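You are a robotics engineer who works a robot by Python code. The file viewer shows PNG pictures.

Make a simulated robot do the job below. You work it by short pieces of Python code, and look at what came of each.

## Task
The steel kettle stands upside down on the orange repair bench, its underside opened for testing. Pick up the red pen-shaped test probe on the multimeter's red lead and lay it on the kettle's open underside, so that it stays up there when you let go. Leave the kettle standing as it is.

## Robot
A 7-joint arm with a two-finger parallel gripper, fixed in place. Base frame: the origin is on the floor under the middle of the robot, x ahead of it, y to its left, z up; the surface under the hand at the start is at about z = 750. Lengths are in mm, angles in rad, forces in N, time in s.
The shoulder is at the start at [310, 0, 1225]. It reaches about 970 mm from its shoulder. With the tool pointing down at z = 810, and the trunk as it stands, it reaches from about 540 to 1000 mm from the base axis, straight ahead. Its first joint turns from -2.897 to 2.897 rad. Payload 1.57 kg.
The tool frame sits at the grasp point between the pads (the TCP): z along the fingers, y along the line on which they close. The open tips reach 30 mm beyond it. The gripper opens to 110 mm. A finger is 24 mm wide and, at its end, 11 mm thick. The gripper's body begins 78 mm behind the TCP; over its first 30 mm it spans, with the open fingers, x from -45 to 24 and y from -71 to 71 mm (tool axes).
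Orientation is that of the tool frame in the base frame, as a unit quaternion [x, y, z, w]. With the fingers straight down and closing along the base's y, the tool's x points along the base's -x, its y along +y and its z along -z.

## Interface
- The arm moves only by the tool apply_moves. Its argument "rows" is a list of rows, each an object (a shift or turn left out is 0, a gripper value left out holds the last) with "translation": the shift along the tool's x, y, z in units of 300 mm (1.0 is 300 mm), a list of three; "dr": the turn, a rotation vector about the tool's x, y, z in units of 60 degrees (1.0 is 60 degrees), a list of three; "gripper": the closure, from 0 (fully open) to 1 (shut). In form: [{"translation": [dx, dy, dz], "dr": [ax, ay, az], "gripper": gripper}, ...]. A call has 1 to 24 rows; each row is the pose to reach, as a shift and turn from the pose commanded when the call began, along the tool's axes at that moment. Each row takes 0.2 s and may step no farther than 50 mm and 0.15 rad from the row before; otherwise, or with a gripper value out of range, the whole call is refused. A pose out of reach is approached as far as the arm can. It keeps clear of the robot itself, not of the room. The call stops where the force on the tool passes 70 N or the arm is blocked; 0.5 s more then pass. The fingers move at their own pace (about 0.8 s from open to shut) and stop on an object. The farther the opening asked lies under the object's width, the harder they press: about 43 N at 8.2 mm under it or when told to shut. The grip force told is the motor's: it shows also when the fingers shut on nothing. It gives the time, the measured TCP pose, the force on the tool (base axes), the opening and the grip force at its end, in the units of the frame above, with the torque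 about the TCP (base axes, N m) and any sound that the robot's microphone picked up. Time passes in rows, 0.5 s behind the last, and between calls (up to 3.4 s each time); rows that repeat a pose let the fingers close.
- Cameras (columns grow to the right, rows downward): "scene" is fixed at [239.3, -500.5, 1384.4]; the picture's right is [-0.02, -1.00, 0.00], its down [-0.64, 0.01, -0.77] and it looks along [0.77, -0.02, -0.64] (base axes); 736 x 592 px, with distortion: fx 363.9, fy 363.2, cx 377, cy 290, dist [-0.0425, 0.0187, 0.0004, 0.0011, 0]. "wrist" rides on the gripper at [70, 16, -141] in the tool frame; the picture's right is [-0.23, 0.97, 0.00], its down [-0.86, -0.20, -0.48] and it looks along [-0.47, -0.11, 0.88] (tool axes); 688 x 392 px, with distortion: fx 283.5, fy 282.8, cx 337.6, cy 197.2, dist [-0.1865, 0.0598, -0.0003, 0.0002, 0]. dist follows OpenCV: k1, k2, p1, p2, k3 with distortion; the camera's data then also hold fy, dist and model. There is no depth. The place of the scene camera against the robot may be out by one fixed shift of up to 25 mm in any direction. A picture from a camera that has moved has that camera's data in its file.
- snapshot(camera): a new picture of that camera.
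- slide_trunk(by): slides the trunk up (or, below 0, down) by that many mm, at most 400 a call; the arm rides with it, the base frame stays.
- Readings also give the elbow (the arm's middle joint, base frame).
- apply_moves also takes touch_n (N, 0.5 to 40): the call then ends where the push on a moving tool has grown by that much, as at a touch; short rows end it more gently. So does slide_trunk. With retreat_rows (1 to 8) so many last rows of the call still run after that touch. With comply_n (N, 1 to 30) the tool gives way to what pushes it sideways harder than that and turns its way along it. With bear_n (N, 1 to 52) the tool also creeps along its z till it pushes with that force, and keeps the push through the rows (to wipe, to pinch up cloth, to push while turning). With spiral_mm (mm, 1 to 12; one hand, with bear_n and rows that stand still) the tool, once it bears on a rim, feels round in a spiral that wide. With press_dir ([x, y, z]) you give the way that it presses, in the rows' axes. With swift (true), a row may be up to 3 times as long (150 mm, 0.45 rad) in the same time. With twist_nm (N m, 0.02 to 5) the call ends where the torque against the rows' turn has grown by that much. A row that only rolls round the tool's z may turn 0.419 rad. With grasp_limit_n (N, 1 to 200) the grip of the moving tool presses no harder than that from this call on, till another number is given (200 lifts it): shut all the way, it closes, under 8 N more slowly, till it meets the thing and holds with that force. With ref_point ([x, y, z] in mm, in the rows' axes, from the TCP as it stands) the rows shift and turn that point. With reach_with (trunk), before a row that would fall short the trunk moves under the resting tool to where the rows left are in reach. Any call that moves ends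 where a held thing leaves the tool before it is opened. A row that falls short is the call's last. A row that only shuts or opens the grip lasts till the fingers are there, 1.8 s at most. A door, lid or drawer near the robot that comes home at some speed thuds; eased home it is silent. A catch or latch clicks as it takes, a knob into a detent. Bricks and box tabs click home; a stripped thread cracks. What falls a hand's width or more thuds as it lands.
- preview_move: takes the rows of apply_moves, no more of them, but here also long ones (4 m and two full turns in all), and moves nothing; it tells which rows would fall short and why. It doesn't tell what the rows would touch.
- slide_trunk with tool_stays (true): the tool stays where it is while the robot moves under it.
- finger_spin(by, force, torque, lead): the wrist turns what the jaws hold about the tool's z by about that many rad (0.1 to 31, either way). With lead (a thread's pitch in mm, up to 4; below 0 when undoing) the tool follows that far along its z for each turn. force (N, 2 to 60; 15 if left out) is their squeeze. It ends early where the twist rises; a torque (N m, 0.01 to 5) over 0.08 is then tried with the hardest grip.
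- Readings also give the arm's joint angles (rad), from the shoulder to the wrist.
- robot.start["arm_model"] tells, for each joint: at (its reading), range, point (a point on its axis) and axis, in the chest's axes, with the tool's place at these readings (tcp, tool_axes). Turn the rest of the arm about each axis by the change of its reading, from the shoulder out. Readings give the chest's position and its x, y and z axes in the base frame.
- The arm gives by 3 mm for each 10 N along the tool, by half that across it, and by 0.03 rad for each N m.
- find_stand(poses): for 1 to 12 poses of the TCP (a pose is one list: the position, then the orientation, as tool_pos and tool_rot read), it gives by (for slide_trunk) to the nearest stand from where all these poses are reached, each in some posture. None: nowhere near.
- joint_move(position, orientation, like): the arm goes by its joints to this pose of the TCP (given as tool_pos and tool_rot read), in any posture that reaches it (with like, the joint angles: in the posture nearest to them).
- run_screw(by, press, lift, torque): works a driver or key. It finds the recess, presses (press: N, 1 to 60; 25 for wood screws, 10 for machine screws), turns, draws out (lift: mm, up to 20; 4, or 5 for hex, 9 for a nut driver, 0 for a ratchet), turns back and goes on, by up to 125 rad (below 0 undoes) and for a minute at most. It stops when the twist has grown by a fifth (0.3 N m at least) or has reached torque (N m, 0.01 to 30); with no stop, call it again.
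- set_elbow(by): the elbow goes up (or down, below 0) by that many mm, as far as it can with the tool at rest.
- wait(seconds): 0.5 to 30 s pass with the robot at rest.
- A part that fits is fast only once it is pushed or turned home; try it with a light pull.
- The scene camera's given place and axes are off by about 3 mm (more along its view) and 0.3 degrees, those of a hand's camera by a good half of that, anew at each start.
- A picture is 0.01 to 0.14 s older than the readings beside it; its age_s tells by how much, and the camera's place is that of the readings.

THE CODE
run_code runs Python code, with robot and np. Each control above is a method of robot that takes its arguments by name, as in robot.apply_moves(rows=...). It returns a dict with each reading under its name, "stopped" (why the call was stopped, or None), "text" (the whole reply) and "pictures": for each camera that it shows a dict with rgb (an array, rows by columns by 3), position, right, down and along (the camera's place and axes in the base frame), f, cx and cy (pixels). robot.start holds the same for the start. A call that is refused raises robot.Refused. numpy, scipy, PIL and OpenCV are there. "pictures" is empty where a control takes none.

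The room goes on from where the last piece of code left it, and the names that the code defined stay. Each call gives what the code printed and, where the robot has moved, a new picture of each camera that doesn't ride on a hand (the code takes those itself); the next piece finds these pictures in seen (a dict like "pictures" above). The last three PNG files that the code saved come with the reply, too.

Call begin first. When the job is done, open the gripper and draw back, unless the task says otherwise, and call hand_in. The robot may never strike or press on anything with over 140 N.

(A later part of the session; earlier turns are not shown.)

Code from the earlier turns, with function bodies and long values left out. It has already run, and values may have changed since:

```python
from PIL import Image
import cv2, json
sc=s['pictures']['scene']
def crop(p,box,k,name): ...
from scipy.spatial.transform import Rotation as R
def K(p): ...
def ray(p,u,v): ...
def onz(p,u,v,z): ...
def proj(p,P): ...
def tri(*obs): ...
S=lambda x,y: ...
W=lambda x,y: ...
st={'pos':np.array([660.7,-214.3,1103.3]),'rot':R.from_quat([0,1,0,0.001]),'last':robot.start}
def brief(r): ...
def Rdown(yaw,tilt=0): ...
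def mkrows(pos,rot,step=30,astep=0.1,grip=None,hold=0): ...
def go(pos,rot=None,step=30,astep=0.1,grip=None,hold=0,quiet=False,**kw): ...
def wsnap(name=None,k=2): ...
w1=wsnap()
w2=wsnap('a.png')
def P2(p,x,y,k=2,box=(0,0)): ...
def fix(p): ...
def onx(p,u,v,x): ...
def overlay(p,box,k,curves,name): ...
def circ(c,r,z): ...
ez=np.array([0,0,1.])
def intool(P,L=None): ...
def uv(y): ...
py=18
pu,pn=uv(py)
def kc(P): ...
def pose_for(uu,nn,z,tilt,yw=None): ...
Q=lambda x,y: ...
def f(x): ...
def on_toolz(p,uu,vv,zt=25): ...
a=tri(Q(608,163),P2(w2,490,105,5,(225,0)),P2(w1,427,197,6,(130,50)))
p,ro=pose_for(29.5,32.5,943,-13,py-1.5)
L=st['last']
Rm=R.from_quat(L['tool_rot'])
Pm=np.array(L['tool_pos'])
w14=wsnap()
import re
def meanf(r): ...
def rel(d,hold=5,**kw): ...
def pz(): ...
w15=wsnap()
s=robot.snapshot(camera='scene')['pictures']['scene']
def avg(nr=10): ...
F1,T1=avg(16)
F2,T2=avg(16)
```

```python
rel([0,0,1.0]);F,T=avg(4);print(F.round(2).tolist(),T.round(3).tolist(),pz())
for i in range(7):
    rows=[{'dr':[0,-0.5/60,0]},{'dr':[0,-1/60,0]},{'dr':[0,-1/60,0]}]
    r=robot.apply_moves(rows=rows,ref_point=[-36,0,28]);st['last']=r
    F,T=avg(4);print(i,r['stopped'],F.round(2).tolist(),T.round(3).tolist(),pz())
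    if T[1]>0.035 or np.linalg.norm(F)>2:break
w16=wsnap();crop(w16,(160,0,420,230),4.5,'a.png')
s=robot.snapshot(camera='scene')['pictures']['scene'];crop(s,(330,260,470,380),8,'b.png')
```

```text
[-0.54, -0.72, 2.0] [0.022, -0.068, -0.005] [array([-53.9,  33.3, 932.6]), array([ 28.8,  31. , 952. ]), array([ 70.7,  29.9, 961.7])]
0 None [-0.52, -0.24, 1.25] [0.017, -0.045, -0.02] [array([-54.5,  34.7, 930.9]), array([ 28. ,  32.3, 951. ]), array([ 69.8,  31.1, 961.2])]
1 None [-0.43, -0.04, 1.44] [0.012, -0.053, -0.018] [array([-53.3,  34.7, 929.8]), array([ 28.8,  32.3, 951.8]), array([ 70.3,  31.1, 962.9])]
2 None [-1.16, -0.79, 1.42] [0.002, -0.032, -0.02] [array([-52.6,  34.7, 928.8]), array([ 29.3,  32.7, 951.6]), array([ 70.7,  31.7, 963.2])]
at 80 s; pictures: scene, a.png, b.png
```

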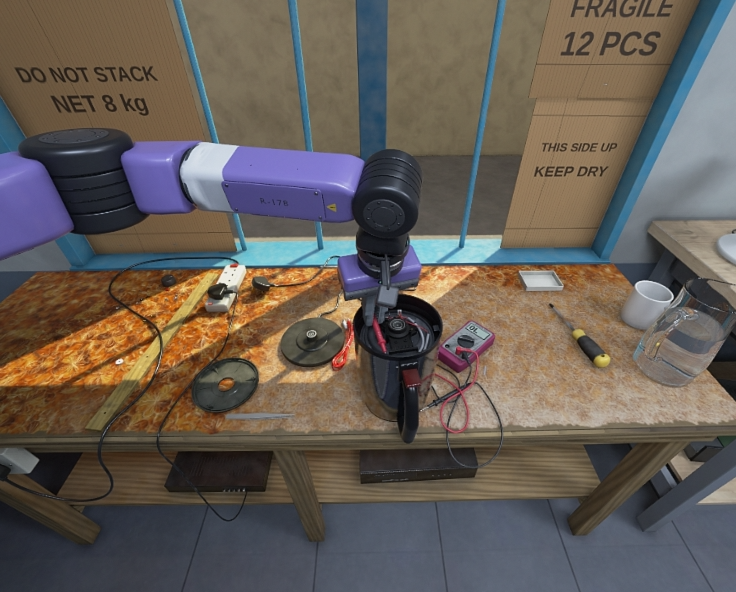

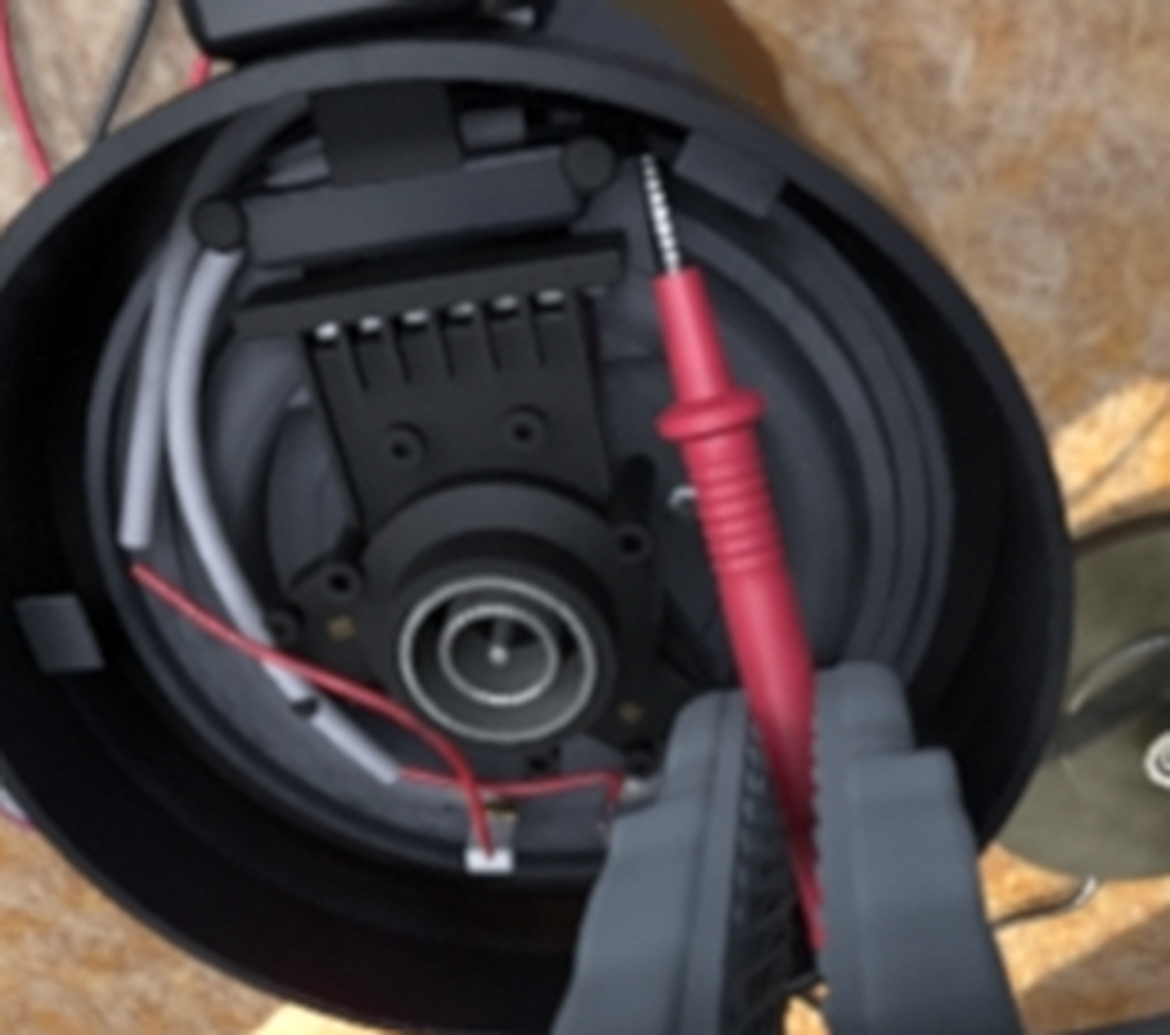

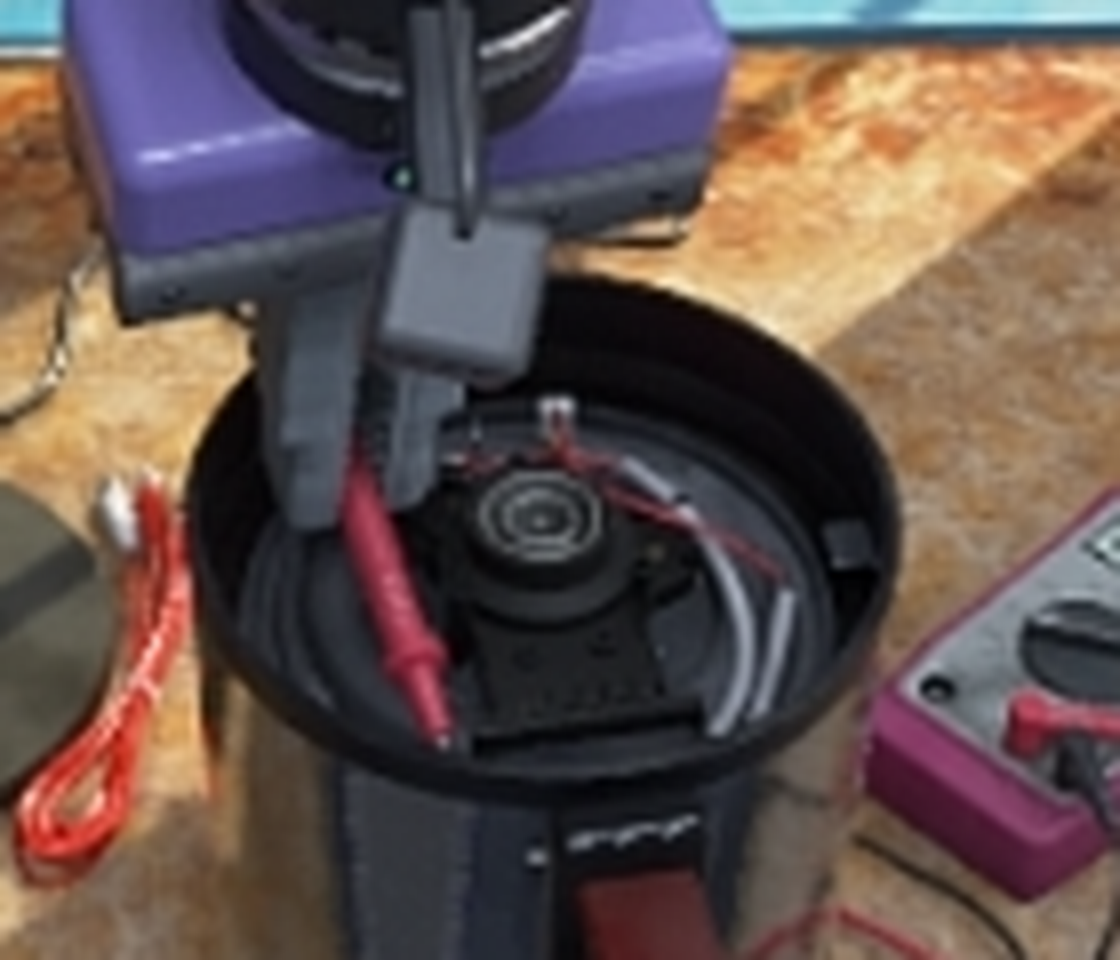

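```python
rel(-0.8*pu-0.4*pn+0.2*ez);F,T=avg(4);print(F.round(2).tolist(),T.round(3).tolist(),pz())
rc=41*pu-17*ez
for i in range(5):
    rows=[{'dr':[0,-0.5/60,0]},{'dr':[0,-1/60,0]},{'dr':[0,-1/60,0]}]
    r=robot.apply_moves(rows=rows,ref_point=[-36,0,28]);st['last']=r
    F,T=avg(4);res=(T-np.cross(rc/1000,F))@pn
    print(i,r['stopped'],F.round(2).tolist(),T.round(3).tolist(),round(res,3),pz())
    if res>0.04 or np.linalg.norm(F)>3:break
w16=wsnap();crop(w16,(160,0,420,230),4.5,'a.png')
s=robot.snapshot(camera='scene')['pictures']['scene'];crop(s,(330,260,470,380),8,'b.png')
```

```text
[0.03, -0.02, 0.51] [0.012, -0.015, 0.012] [array([-54.4,  33.6, 927. ]), array([ 27.5,  31.8, 949.8]), array([ 68.9,  30.8, 961.4])]
0 None [0.78, -0.35, 1.52] [-0.028, 0.032, 0.025] 0.113 [array([-52.9,  34.3, 925.6]), array([ 28.4,  32.2, 950.2]), array([ 69.5,  31.1, 962.6])]
at 86 s; pictures: scene, a.png, b.png
```

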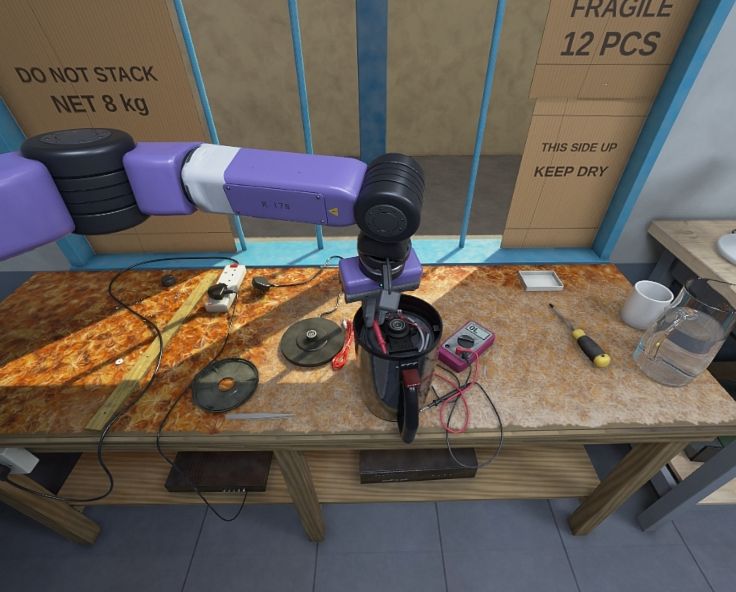

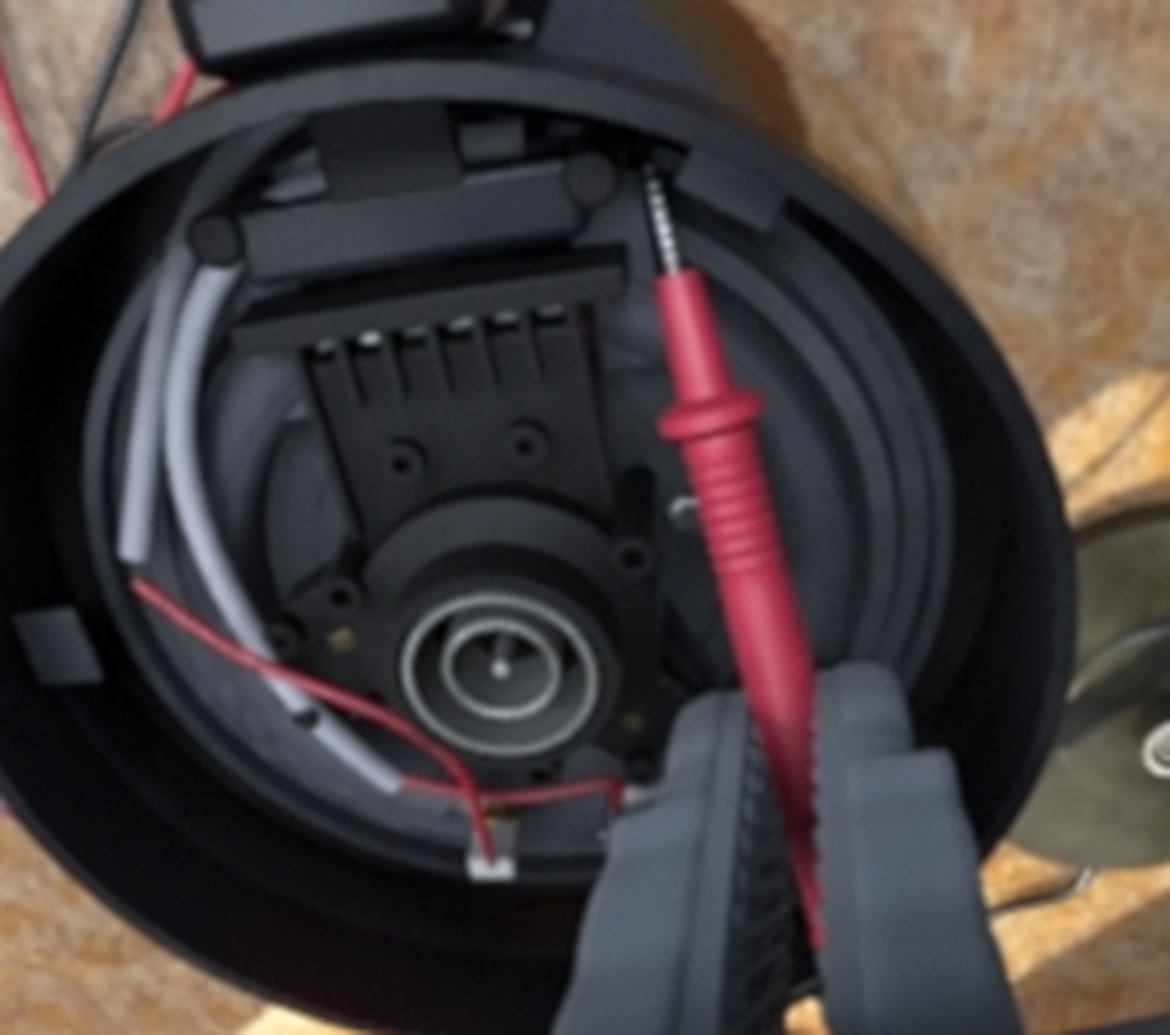

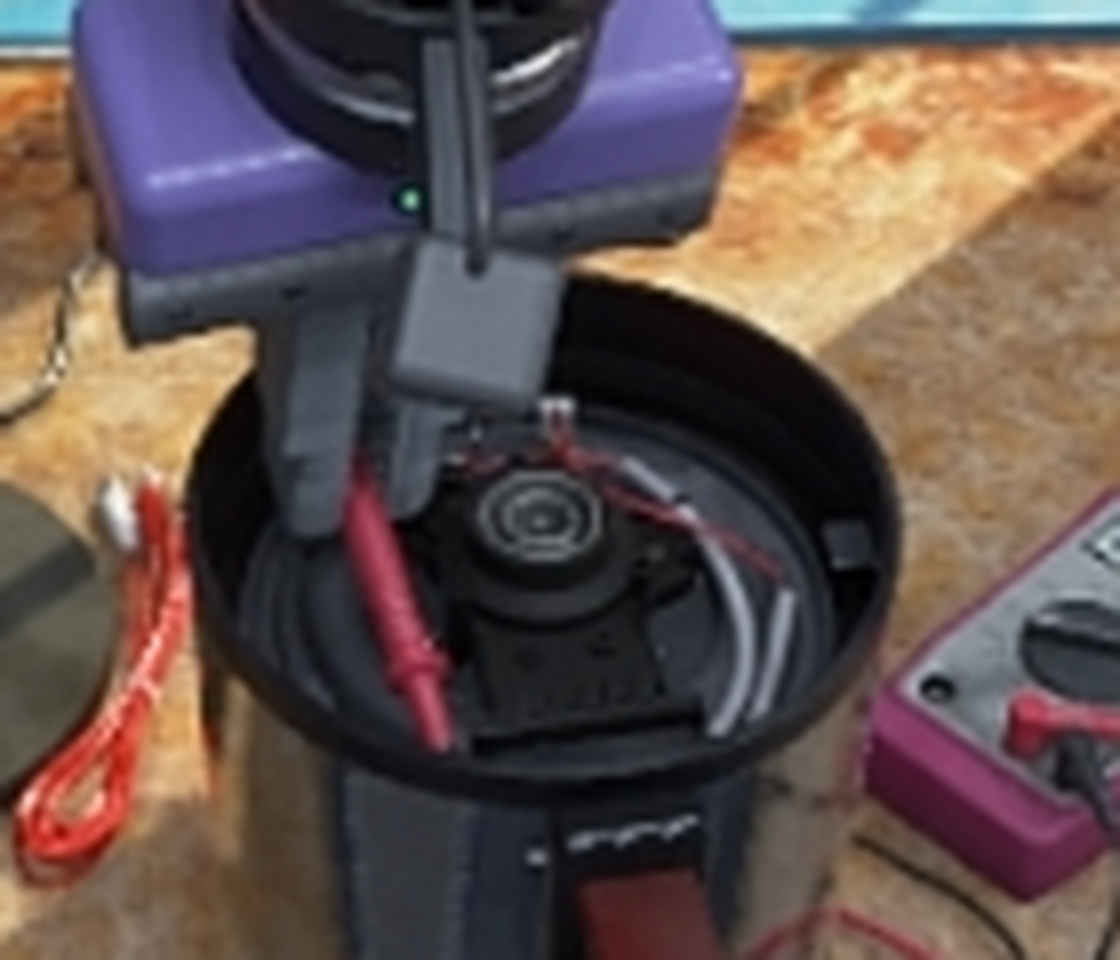

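```python
r=robot.apply_moves(rows=[{'gripper':0.86}]*5);st['last']=r;brief(r)
r=robot.wait(seconds=2);brief(r);st['last']=r
w17=wsnap();crop(w17,(160,0,420,230),4.5,'a.png')
s=robot.snapshot(camera='scene')['pictures']['scene'];crop(s,(330,260,470,380),8,'b.png')
```

```text
{'stopped': None, 'time_s': 87.5, 'tool_pos': [693.8, -493.9, 973.6], 'tool_rot': [-0.142, 0.979, 0.021, 0.145], 'ft_force': [0.5, 0.0, -0.1], 'torque': [0.01, 0.0, -0.02], 'grip_width': 15.5, 'finger_force': 0.1, 'elbow': [651.8, -173.9, 1223.8], 'joint angles': [0.374, 1.501, 1.6, 1.381, -1.248, -1.662, -2.037]}
['mean force: [-0.13, -0.13, 0.42]', "joints allow a turn about the tool's z of: [5.061, -1.047]"]
{'stopped': None, 'time_s': 89.5, 'tool_pos': [693.2, -493.9, 972.7], 'tool_rot': [-0.142, 0.979, 0.021, 0.145], 'ft_force': [-0.3, 0.6, -0.5], 'torque': [0.02, -0.01, 0.0], 'grip_width': 15.5, 'finger_force': 0.1, 'elbow': [649.8, -173.2, 1223.5], 'joint angles': [0.372, 1.501, 1.6, 1.382, -1.248, -1.662, -2.039]}
['mean force: [-0.01, 0.04, 0.05]']
at 89 s; pictures: scene, a.png, b.png
```

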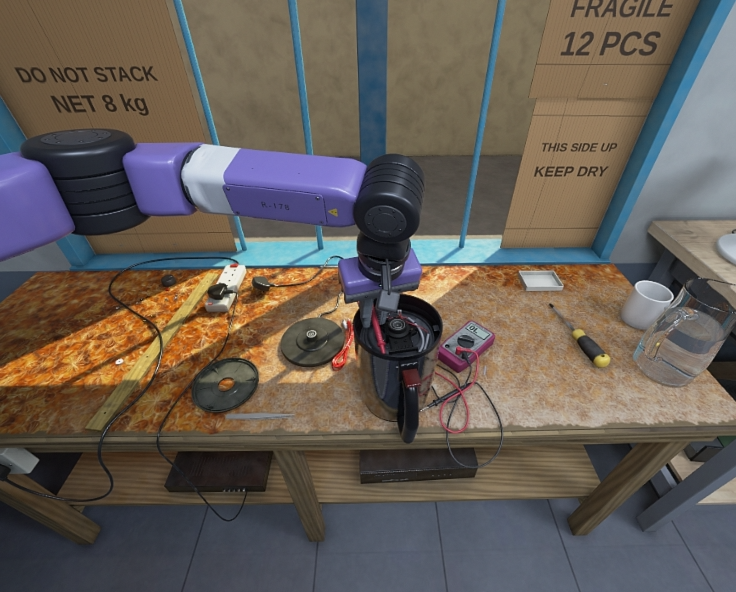

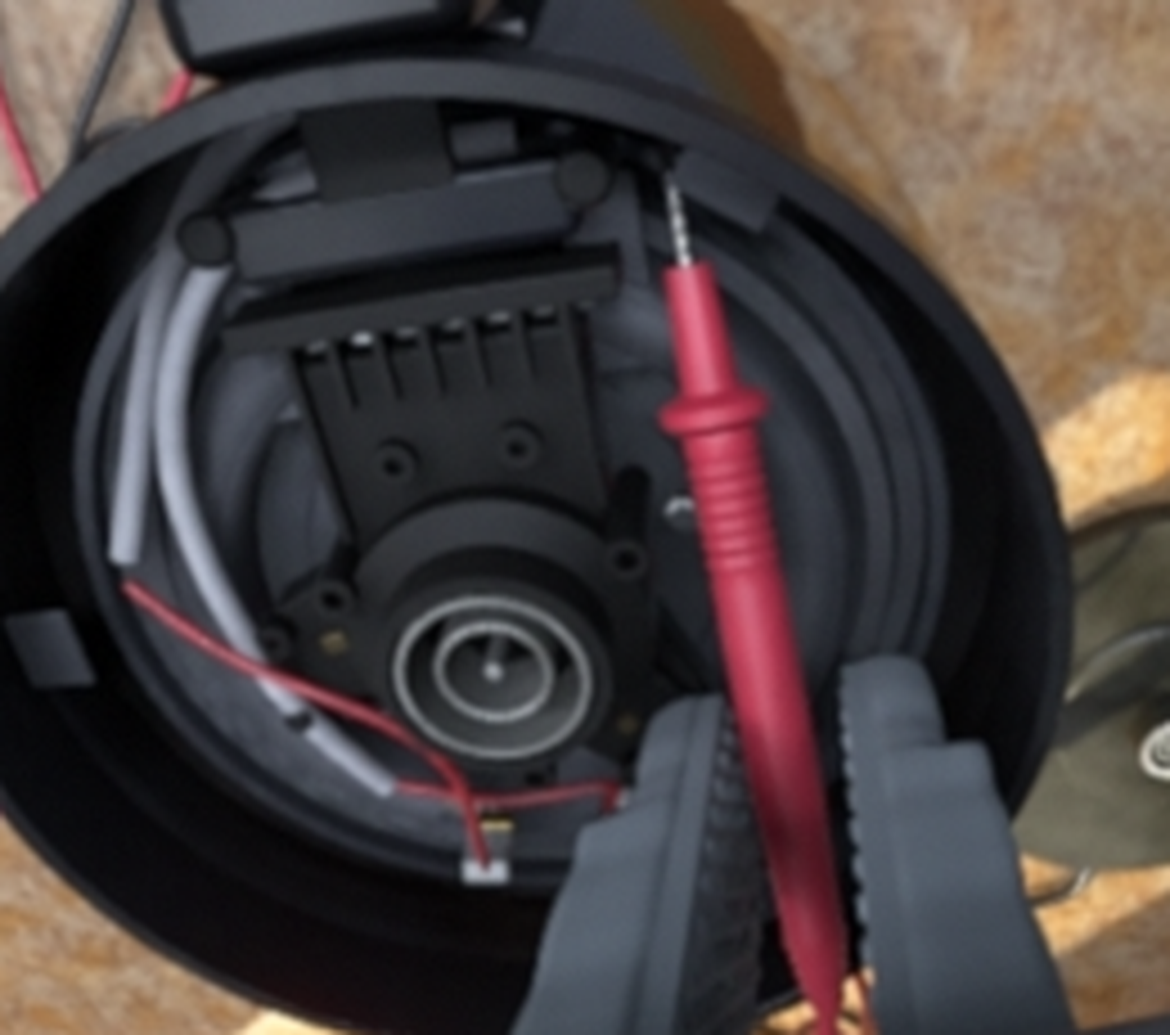

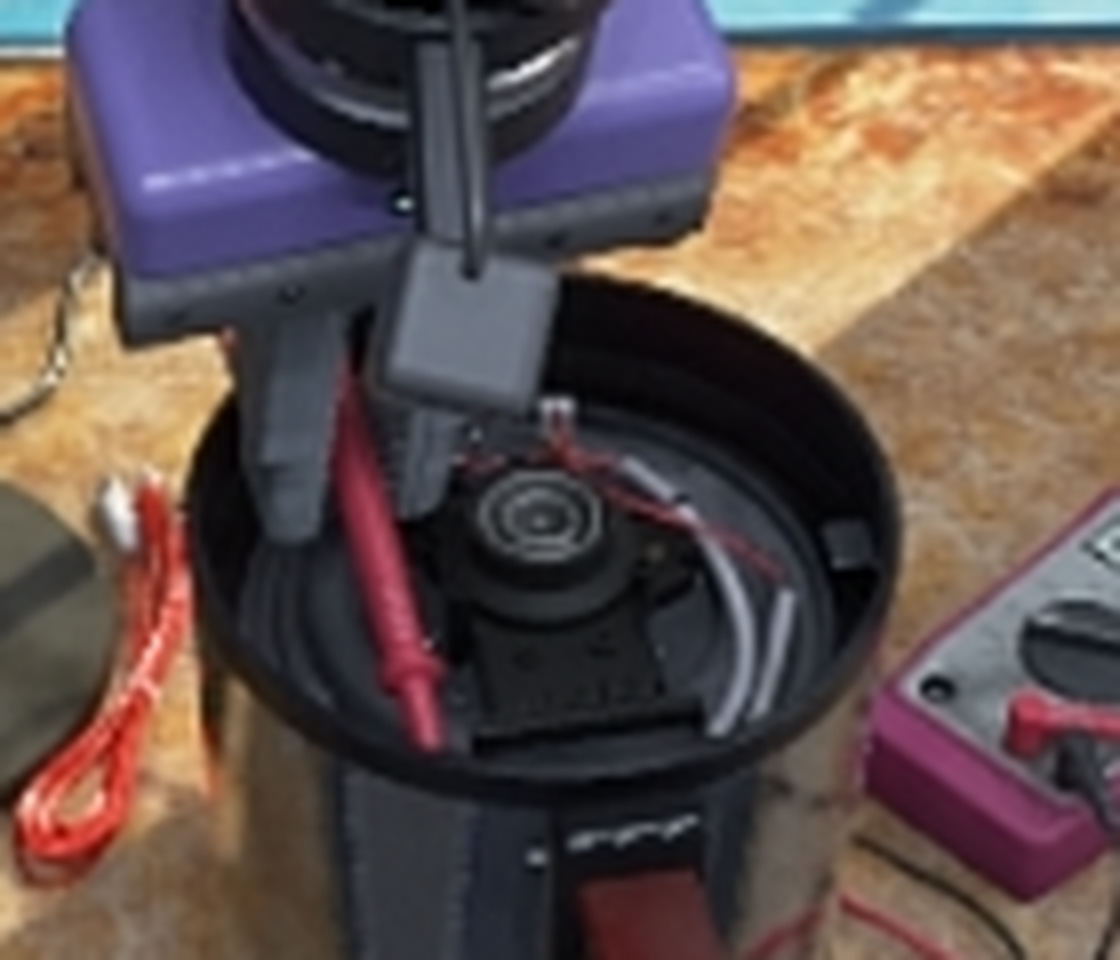

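```python
rows=[{'translation':[0,-min(i,3)*0.3/300,-d/300]} for i,d in enumerate([1,2,3.5,5,7,9,11,13,15,18,21,25,30,35,40,45,45,45],1)]
r=robot.apply_moves(rows=rows);st['last']=r;brief(r)
r=robot.wait(seconds=2);st['last']=r
w18=wsnap();crop(w18,(160,0,420,260),4,'a.png')
s=robot.snapshot(camera='scene')['pictures']['scene'];crop(s,(330,260,470,380),8,'b.png')
```

```text
{'stopped': None, 'time_s': 93.1, 'tool_pos': [680.0, -499.7, 1015.6], 'tool_rot': [-0.142, 0.979, 0.021, 0.145], 'ft_force': [0.0, -0.2, -0.7], 'torque': [0.0, 0.0, 0.01], 'grip_width': 15.5, 'finger_force': 0.0, 'elbow': [646.5, -179.7, 1243.0], 'joint angles': [0.387, 1.546, 1.543, 1.4, -1.285, -1.733, -2.053]}
['mean force: [-0.3, -0.11, 0.25]', "joints allow a turn about the tool's z of: [5.061, -1.047]"]
at 95 s; pictures: scene, a.png, b.png
```

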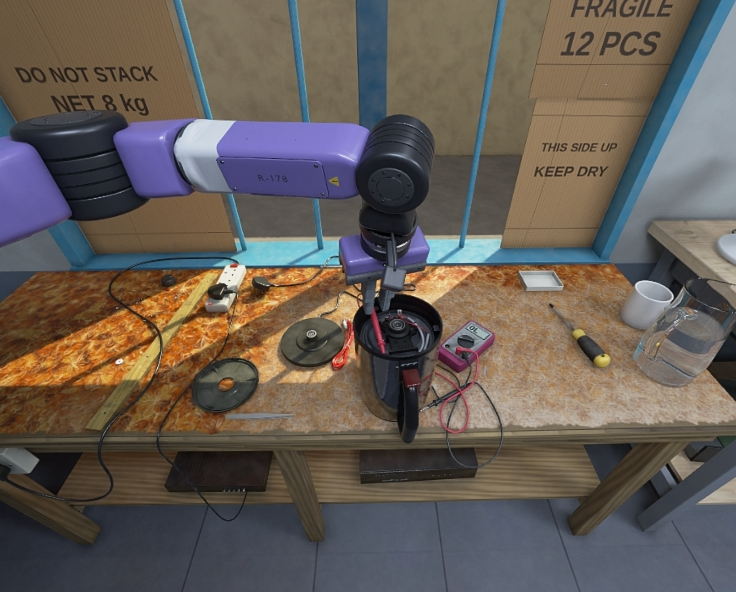

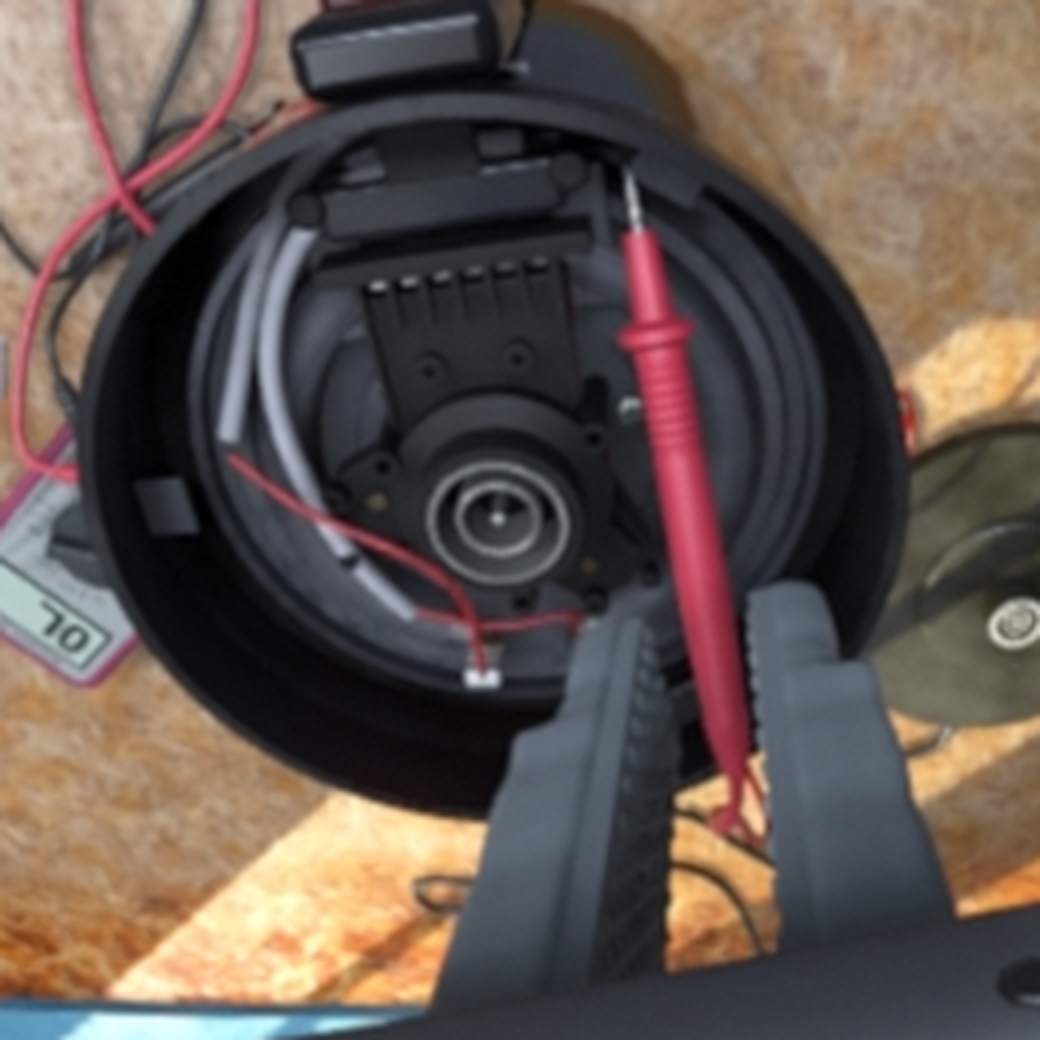

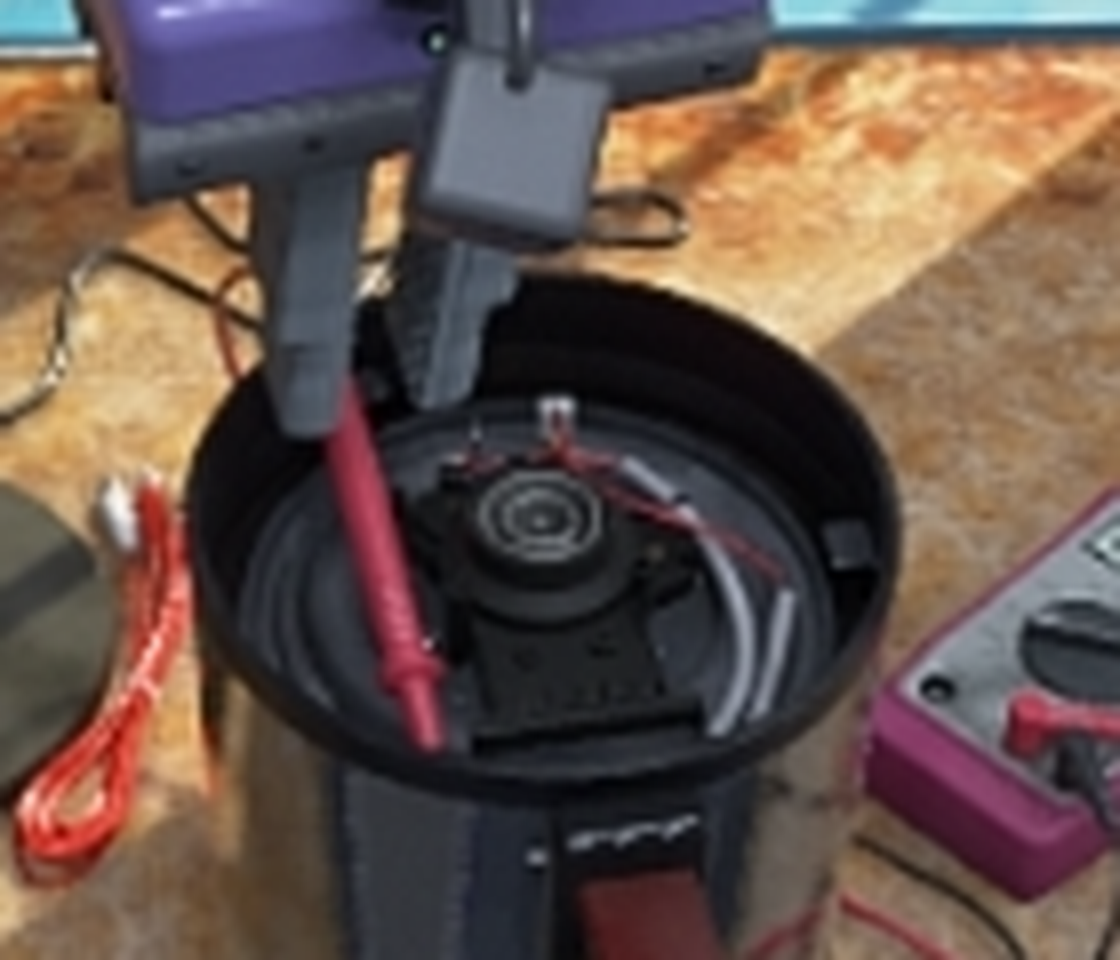

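```python
st['pos']=np.array(st['last']['tool_pos']);st['rot']=R.from_quat(st['last']['tool_rot'])
r=go([680,-490,1090],Rdown(10),step=15,astep=0.06,quiet=True)
r=go([690,-380,1100],Rdown(0),step=20,grip=0,hold=3)
sA=robot.snapshot(camera='scene')['pictures']['scene'];wA=wsnap()
brief(robot.wait(seconds=15))
sB=robot.snapshot(camera='scene')['pictures']['scene'];wB=wsnap()
crop(sB,(270,260,530,480),4.5,'a.png');crop(wB,(100,30,440,250),3.5,'b.png')
def red(p,box):
    a=p['rgb'][box[1]:box[3],box[0]:box[2]].astype(int);m=(a[...,0]>120)&(a[...,0]>1.8*a[...,1])&(a[...,2]>a[...,1]);ys,xs=np.nonzero(m);return len(xs),round(xs.mean(),2),round(ys.mean(),2)
print([red(p,(364,300,390,356)) for p in (s,sA,sB)])
im=np.hstack([sc['rgb'][240:480,180:620],sB['rgb'][240:480,180:620]]);Image.fromarray(im).resize((1760,480),Image.LANCZOS).save('c.png')
```

```text
{'stopped': None, 'time_s': 99.0, 'tool_pos': [691.4, -379.2, 1100.6], 'tool_rot': [0.0, 1.0, -0.001, 0.001], 'ft_force': [0.1, -0.3, 0.6], 'torque': [-0.02, -0.01, 0.01], 'grip_width': 109.9, 'finger_force': 0.1, 'elbow': [686.8, -44.9, 1277.2], 'joint angles': [0.017, 1.627, 1.374, 1.655, -1.642, -1.761, -1.684]}
['mean force: [-0.06, 0.13, 0.27]', "joints allow a turn about the tool's z of: [4.538, -1.222]"]
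{'stopped': None, 'time_s': 114.0, 'tool_pos': [691.4, -379.3, 1100.6], 'tool_rot': [0.0, 1.0, -0.001, 0.001], 'ft_force': [-0.8, -0.2, 0.5], 'torque': [0.04, -0.03, -0.02], 'grip_width': 109.9, 'finger_force': 0.1, 'elbow': [686.8, -44.9, 1277.2], 'joint angles': [0.017, 1.627, 1.374, 1.655, -1.642, -1.761, -1.684]}
['mean force: [0.01, -0.08, 0.01]']
[(166, np.float64(13.91), np.float64(31.42)), (245, np.float64(12.17), np.float64(25.42)), (244, np.float64(12.11), np.float64(25.17))]
at 114 s; pictures: scene, a.png, b.png, c.png
```

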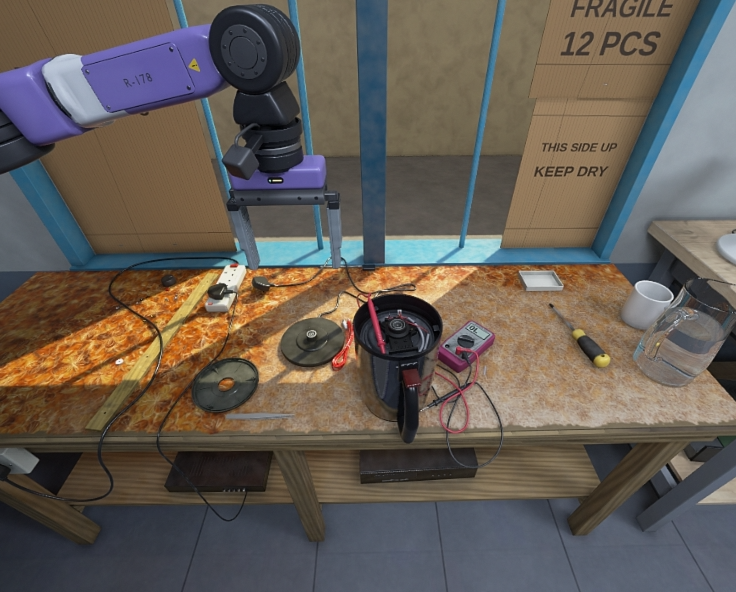

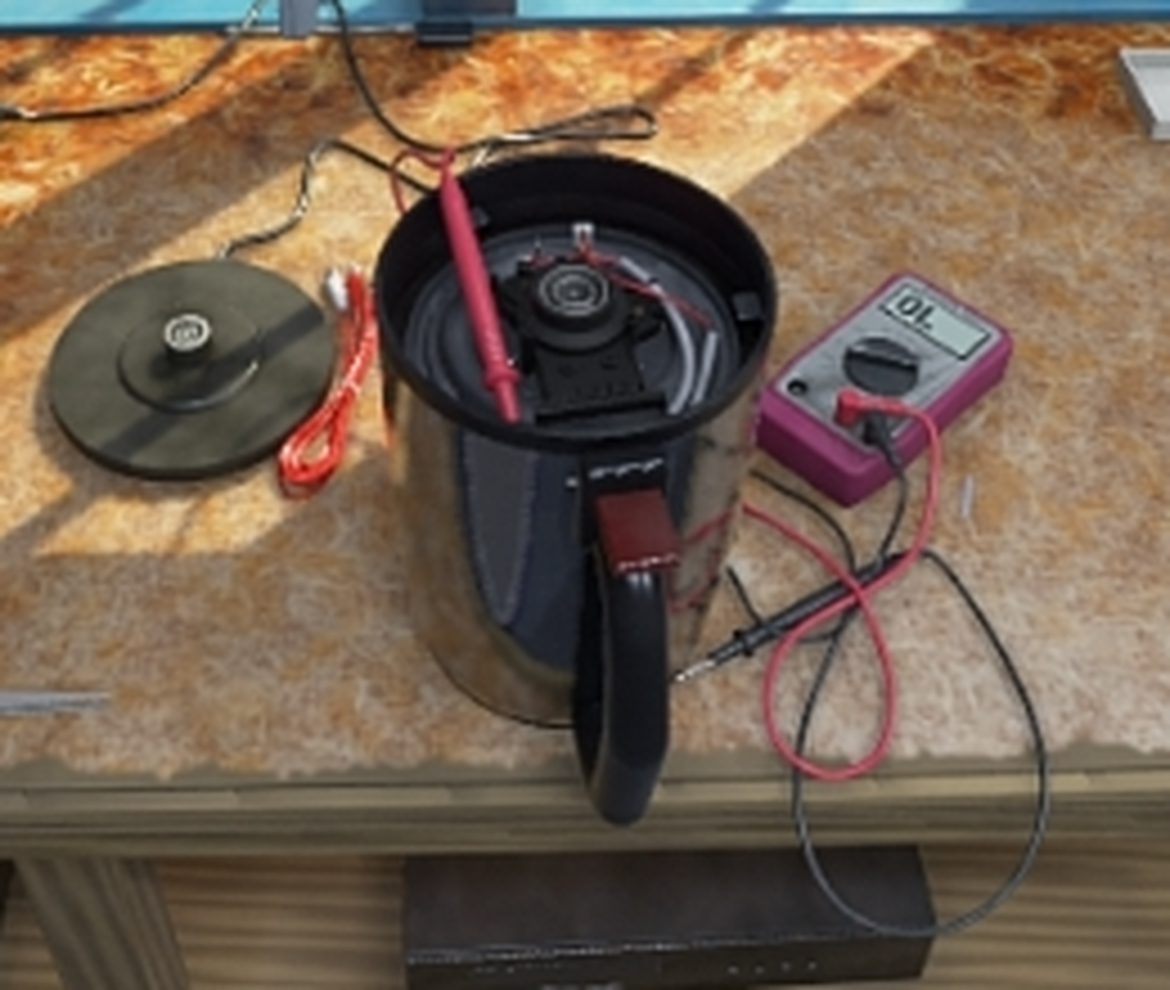

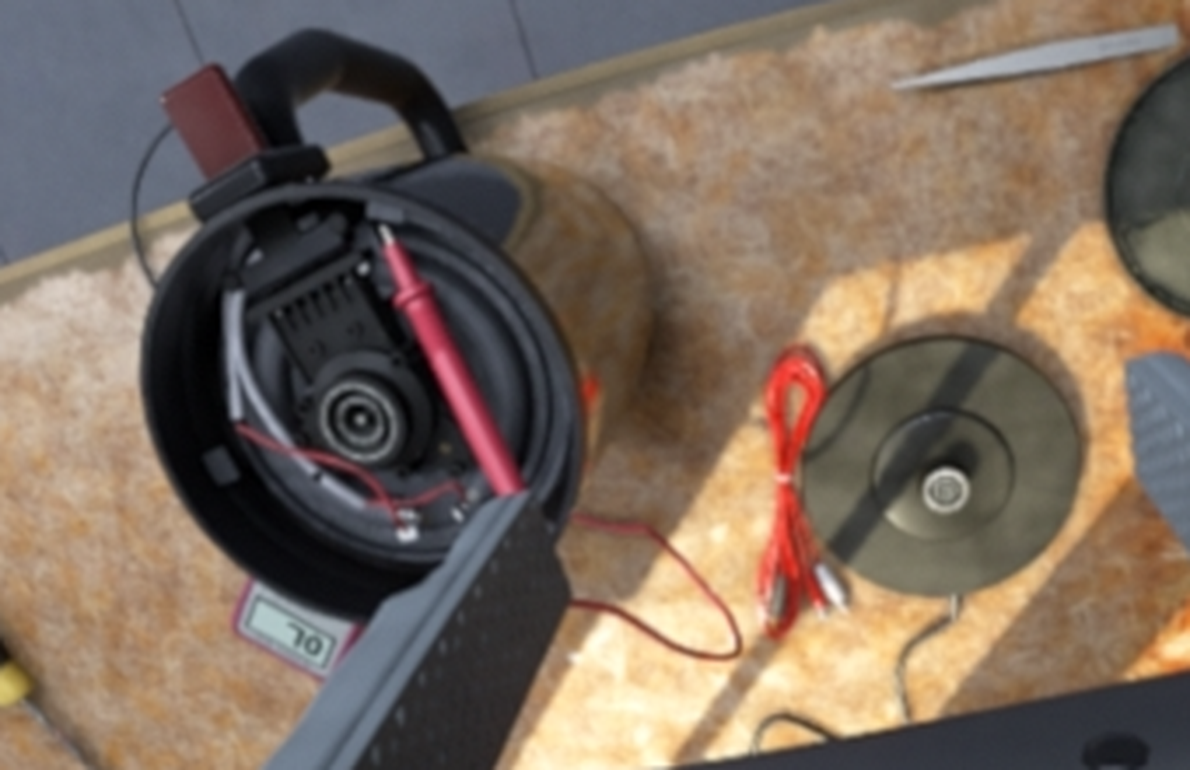

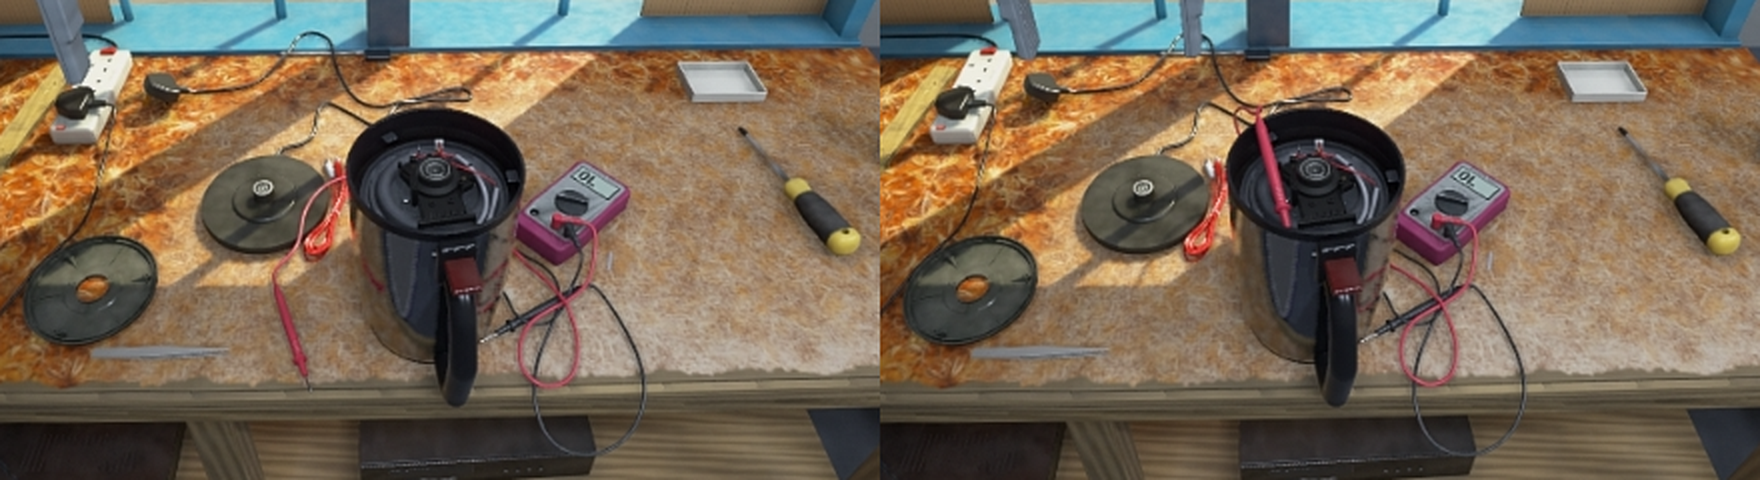

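Request:
hand_in()

```text
Handed in.
```

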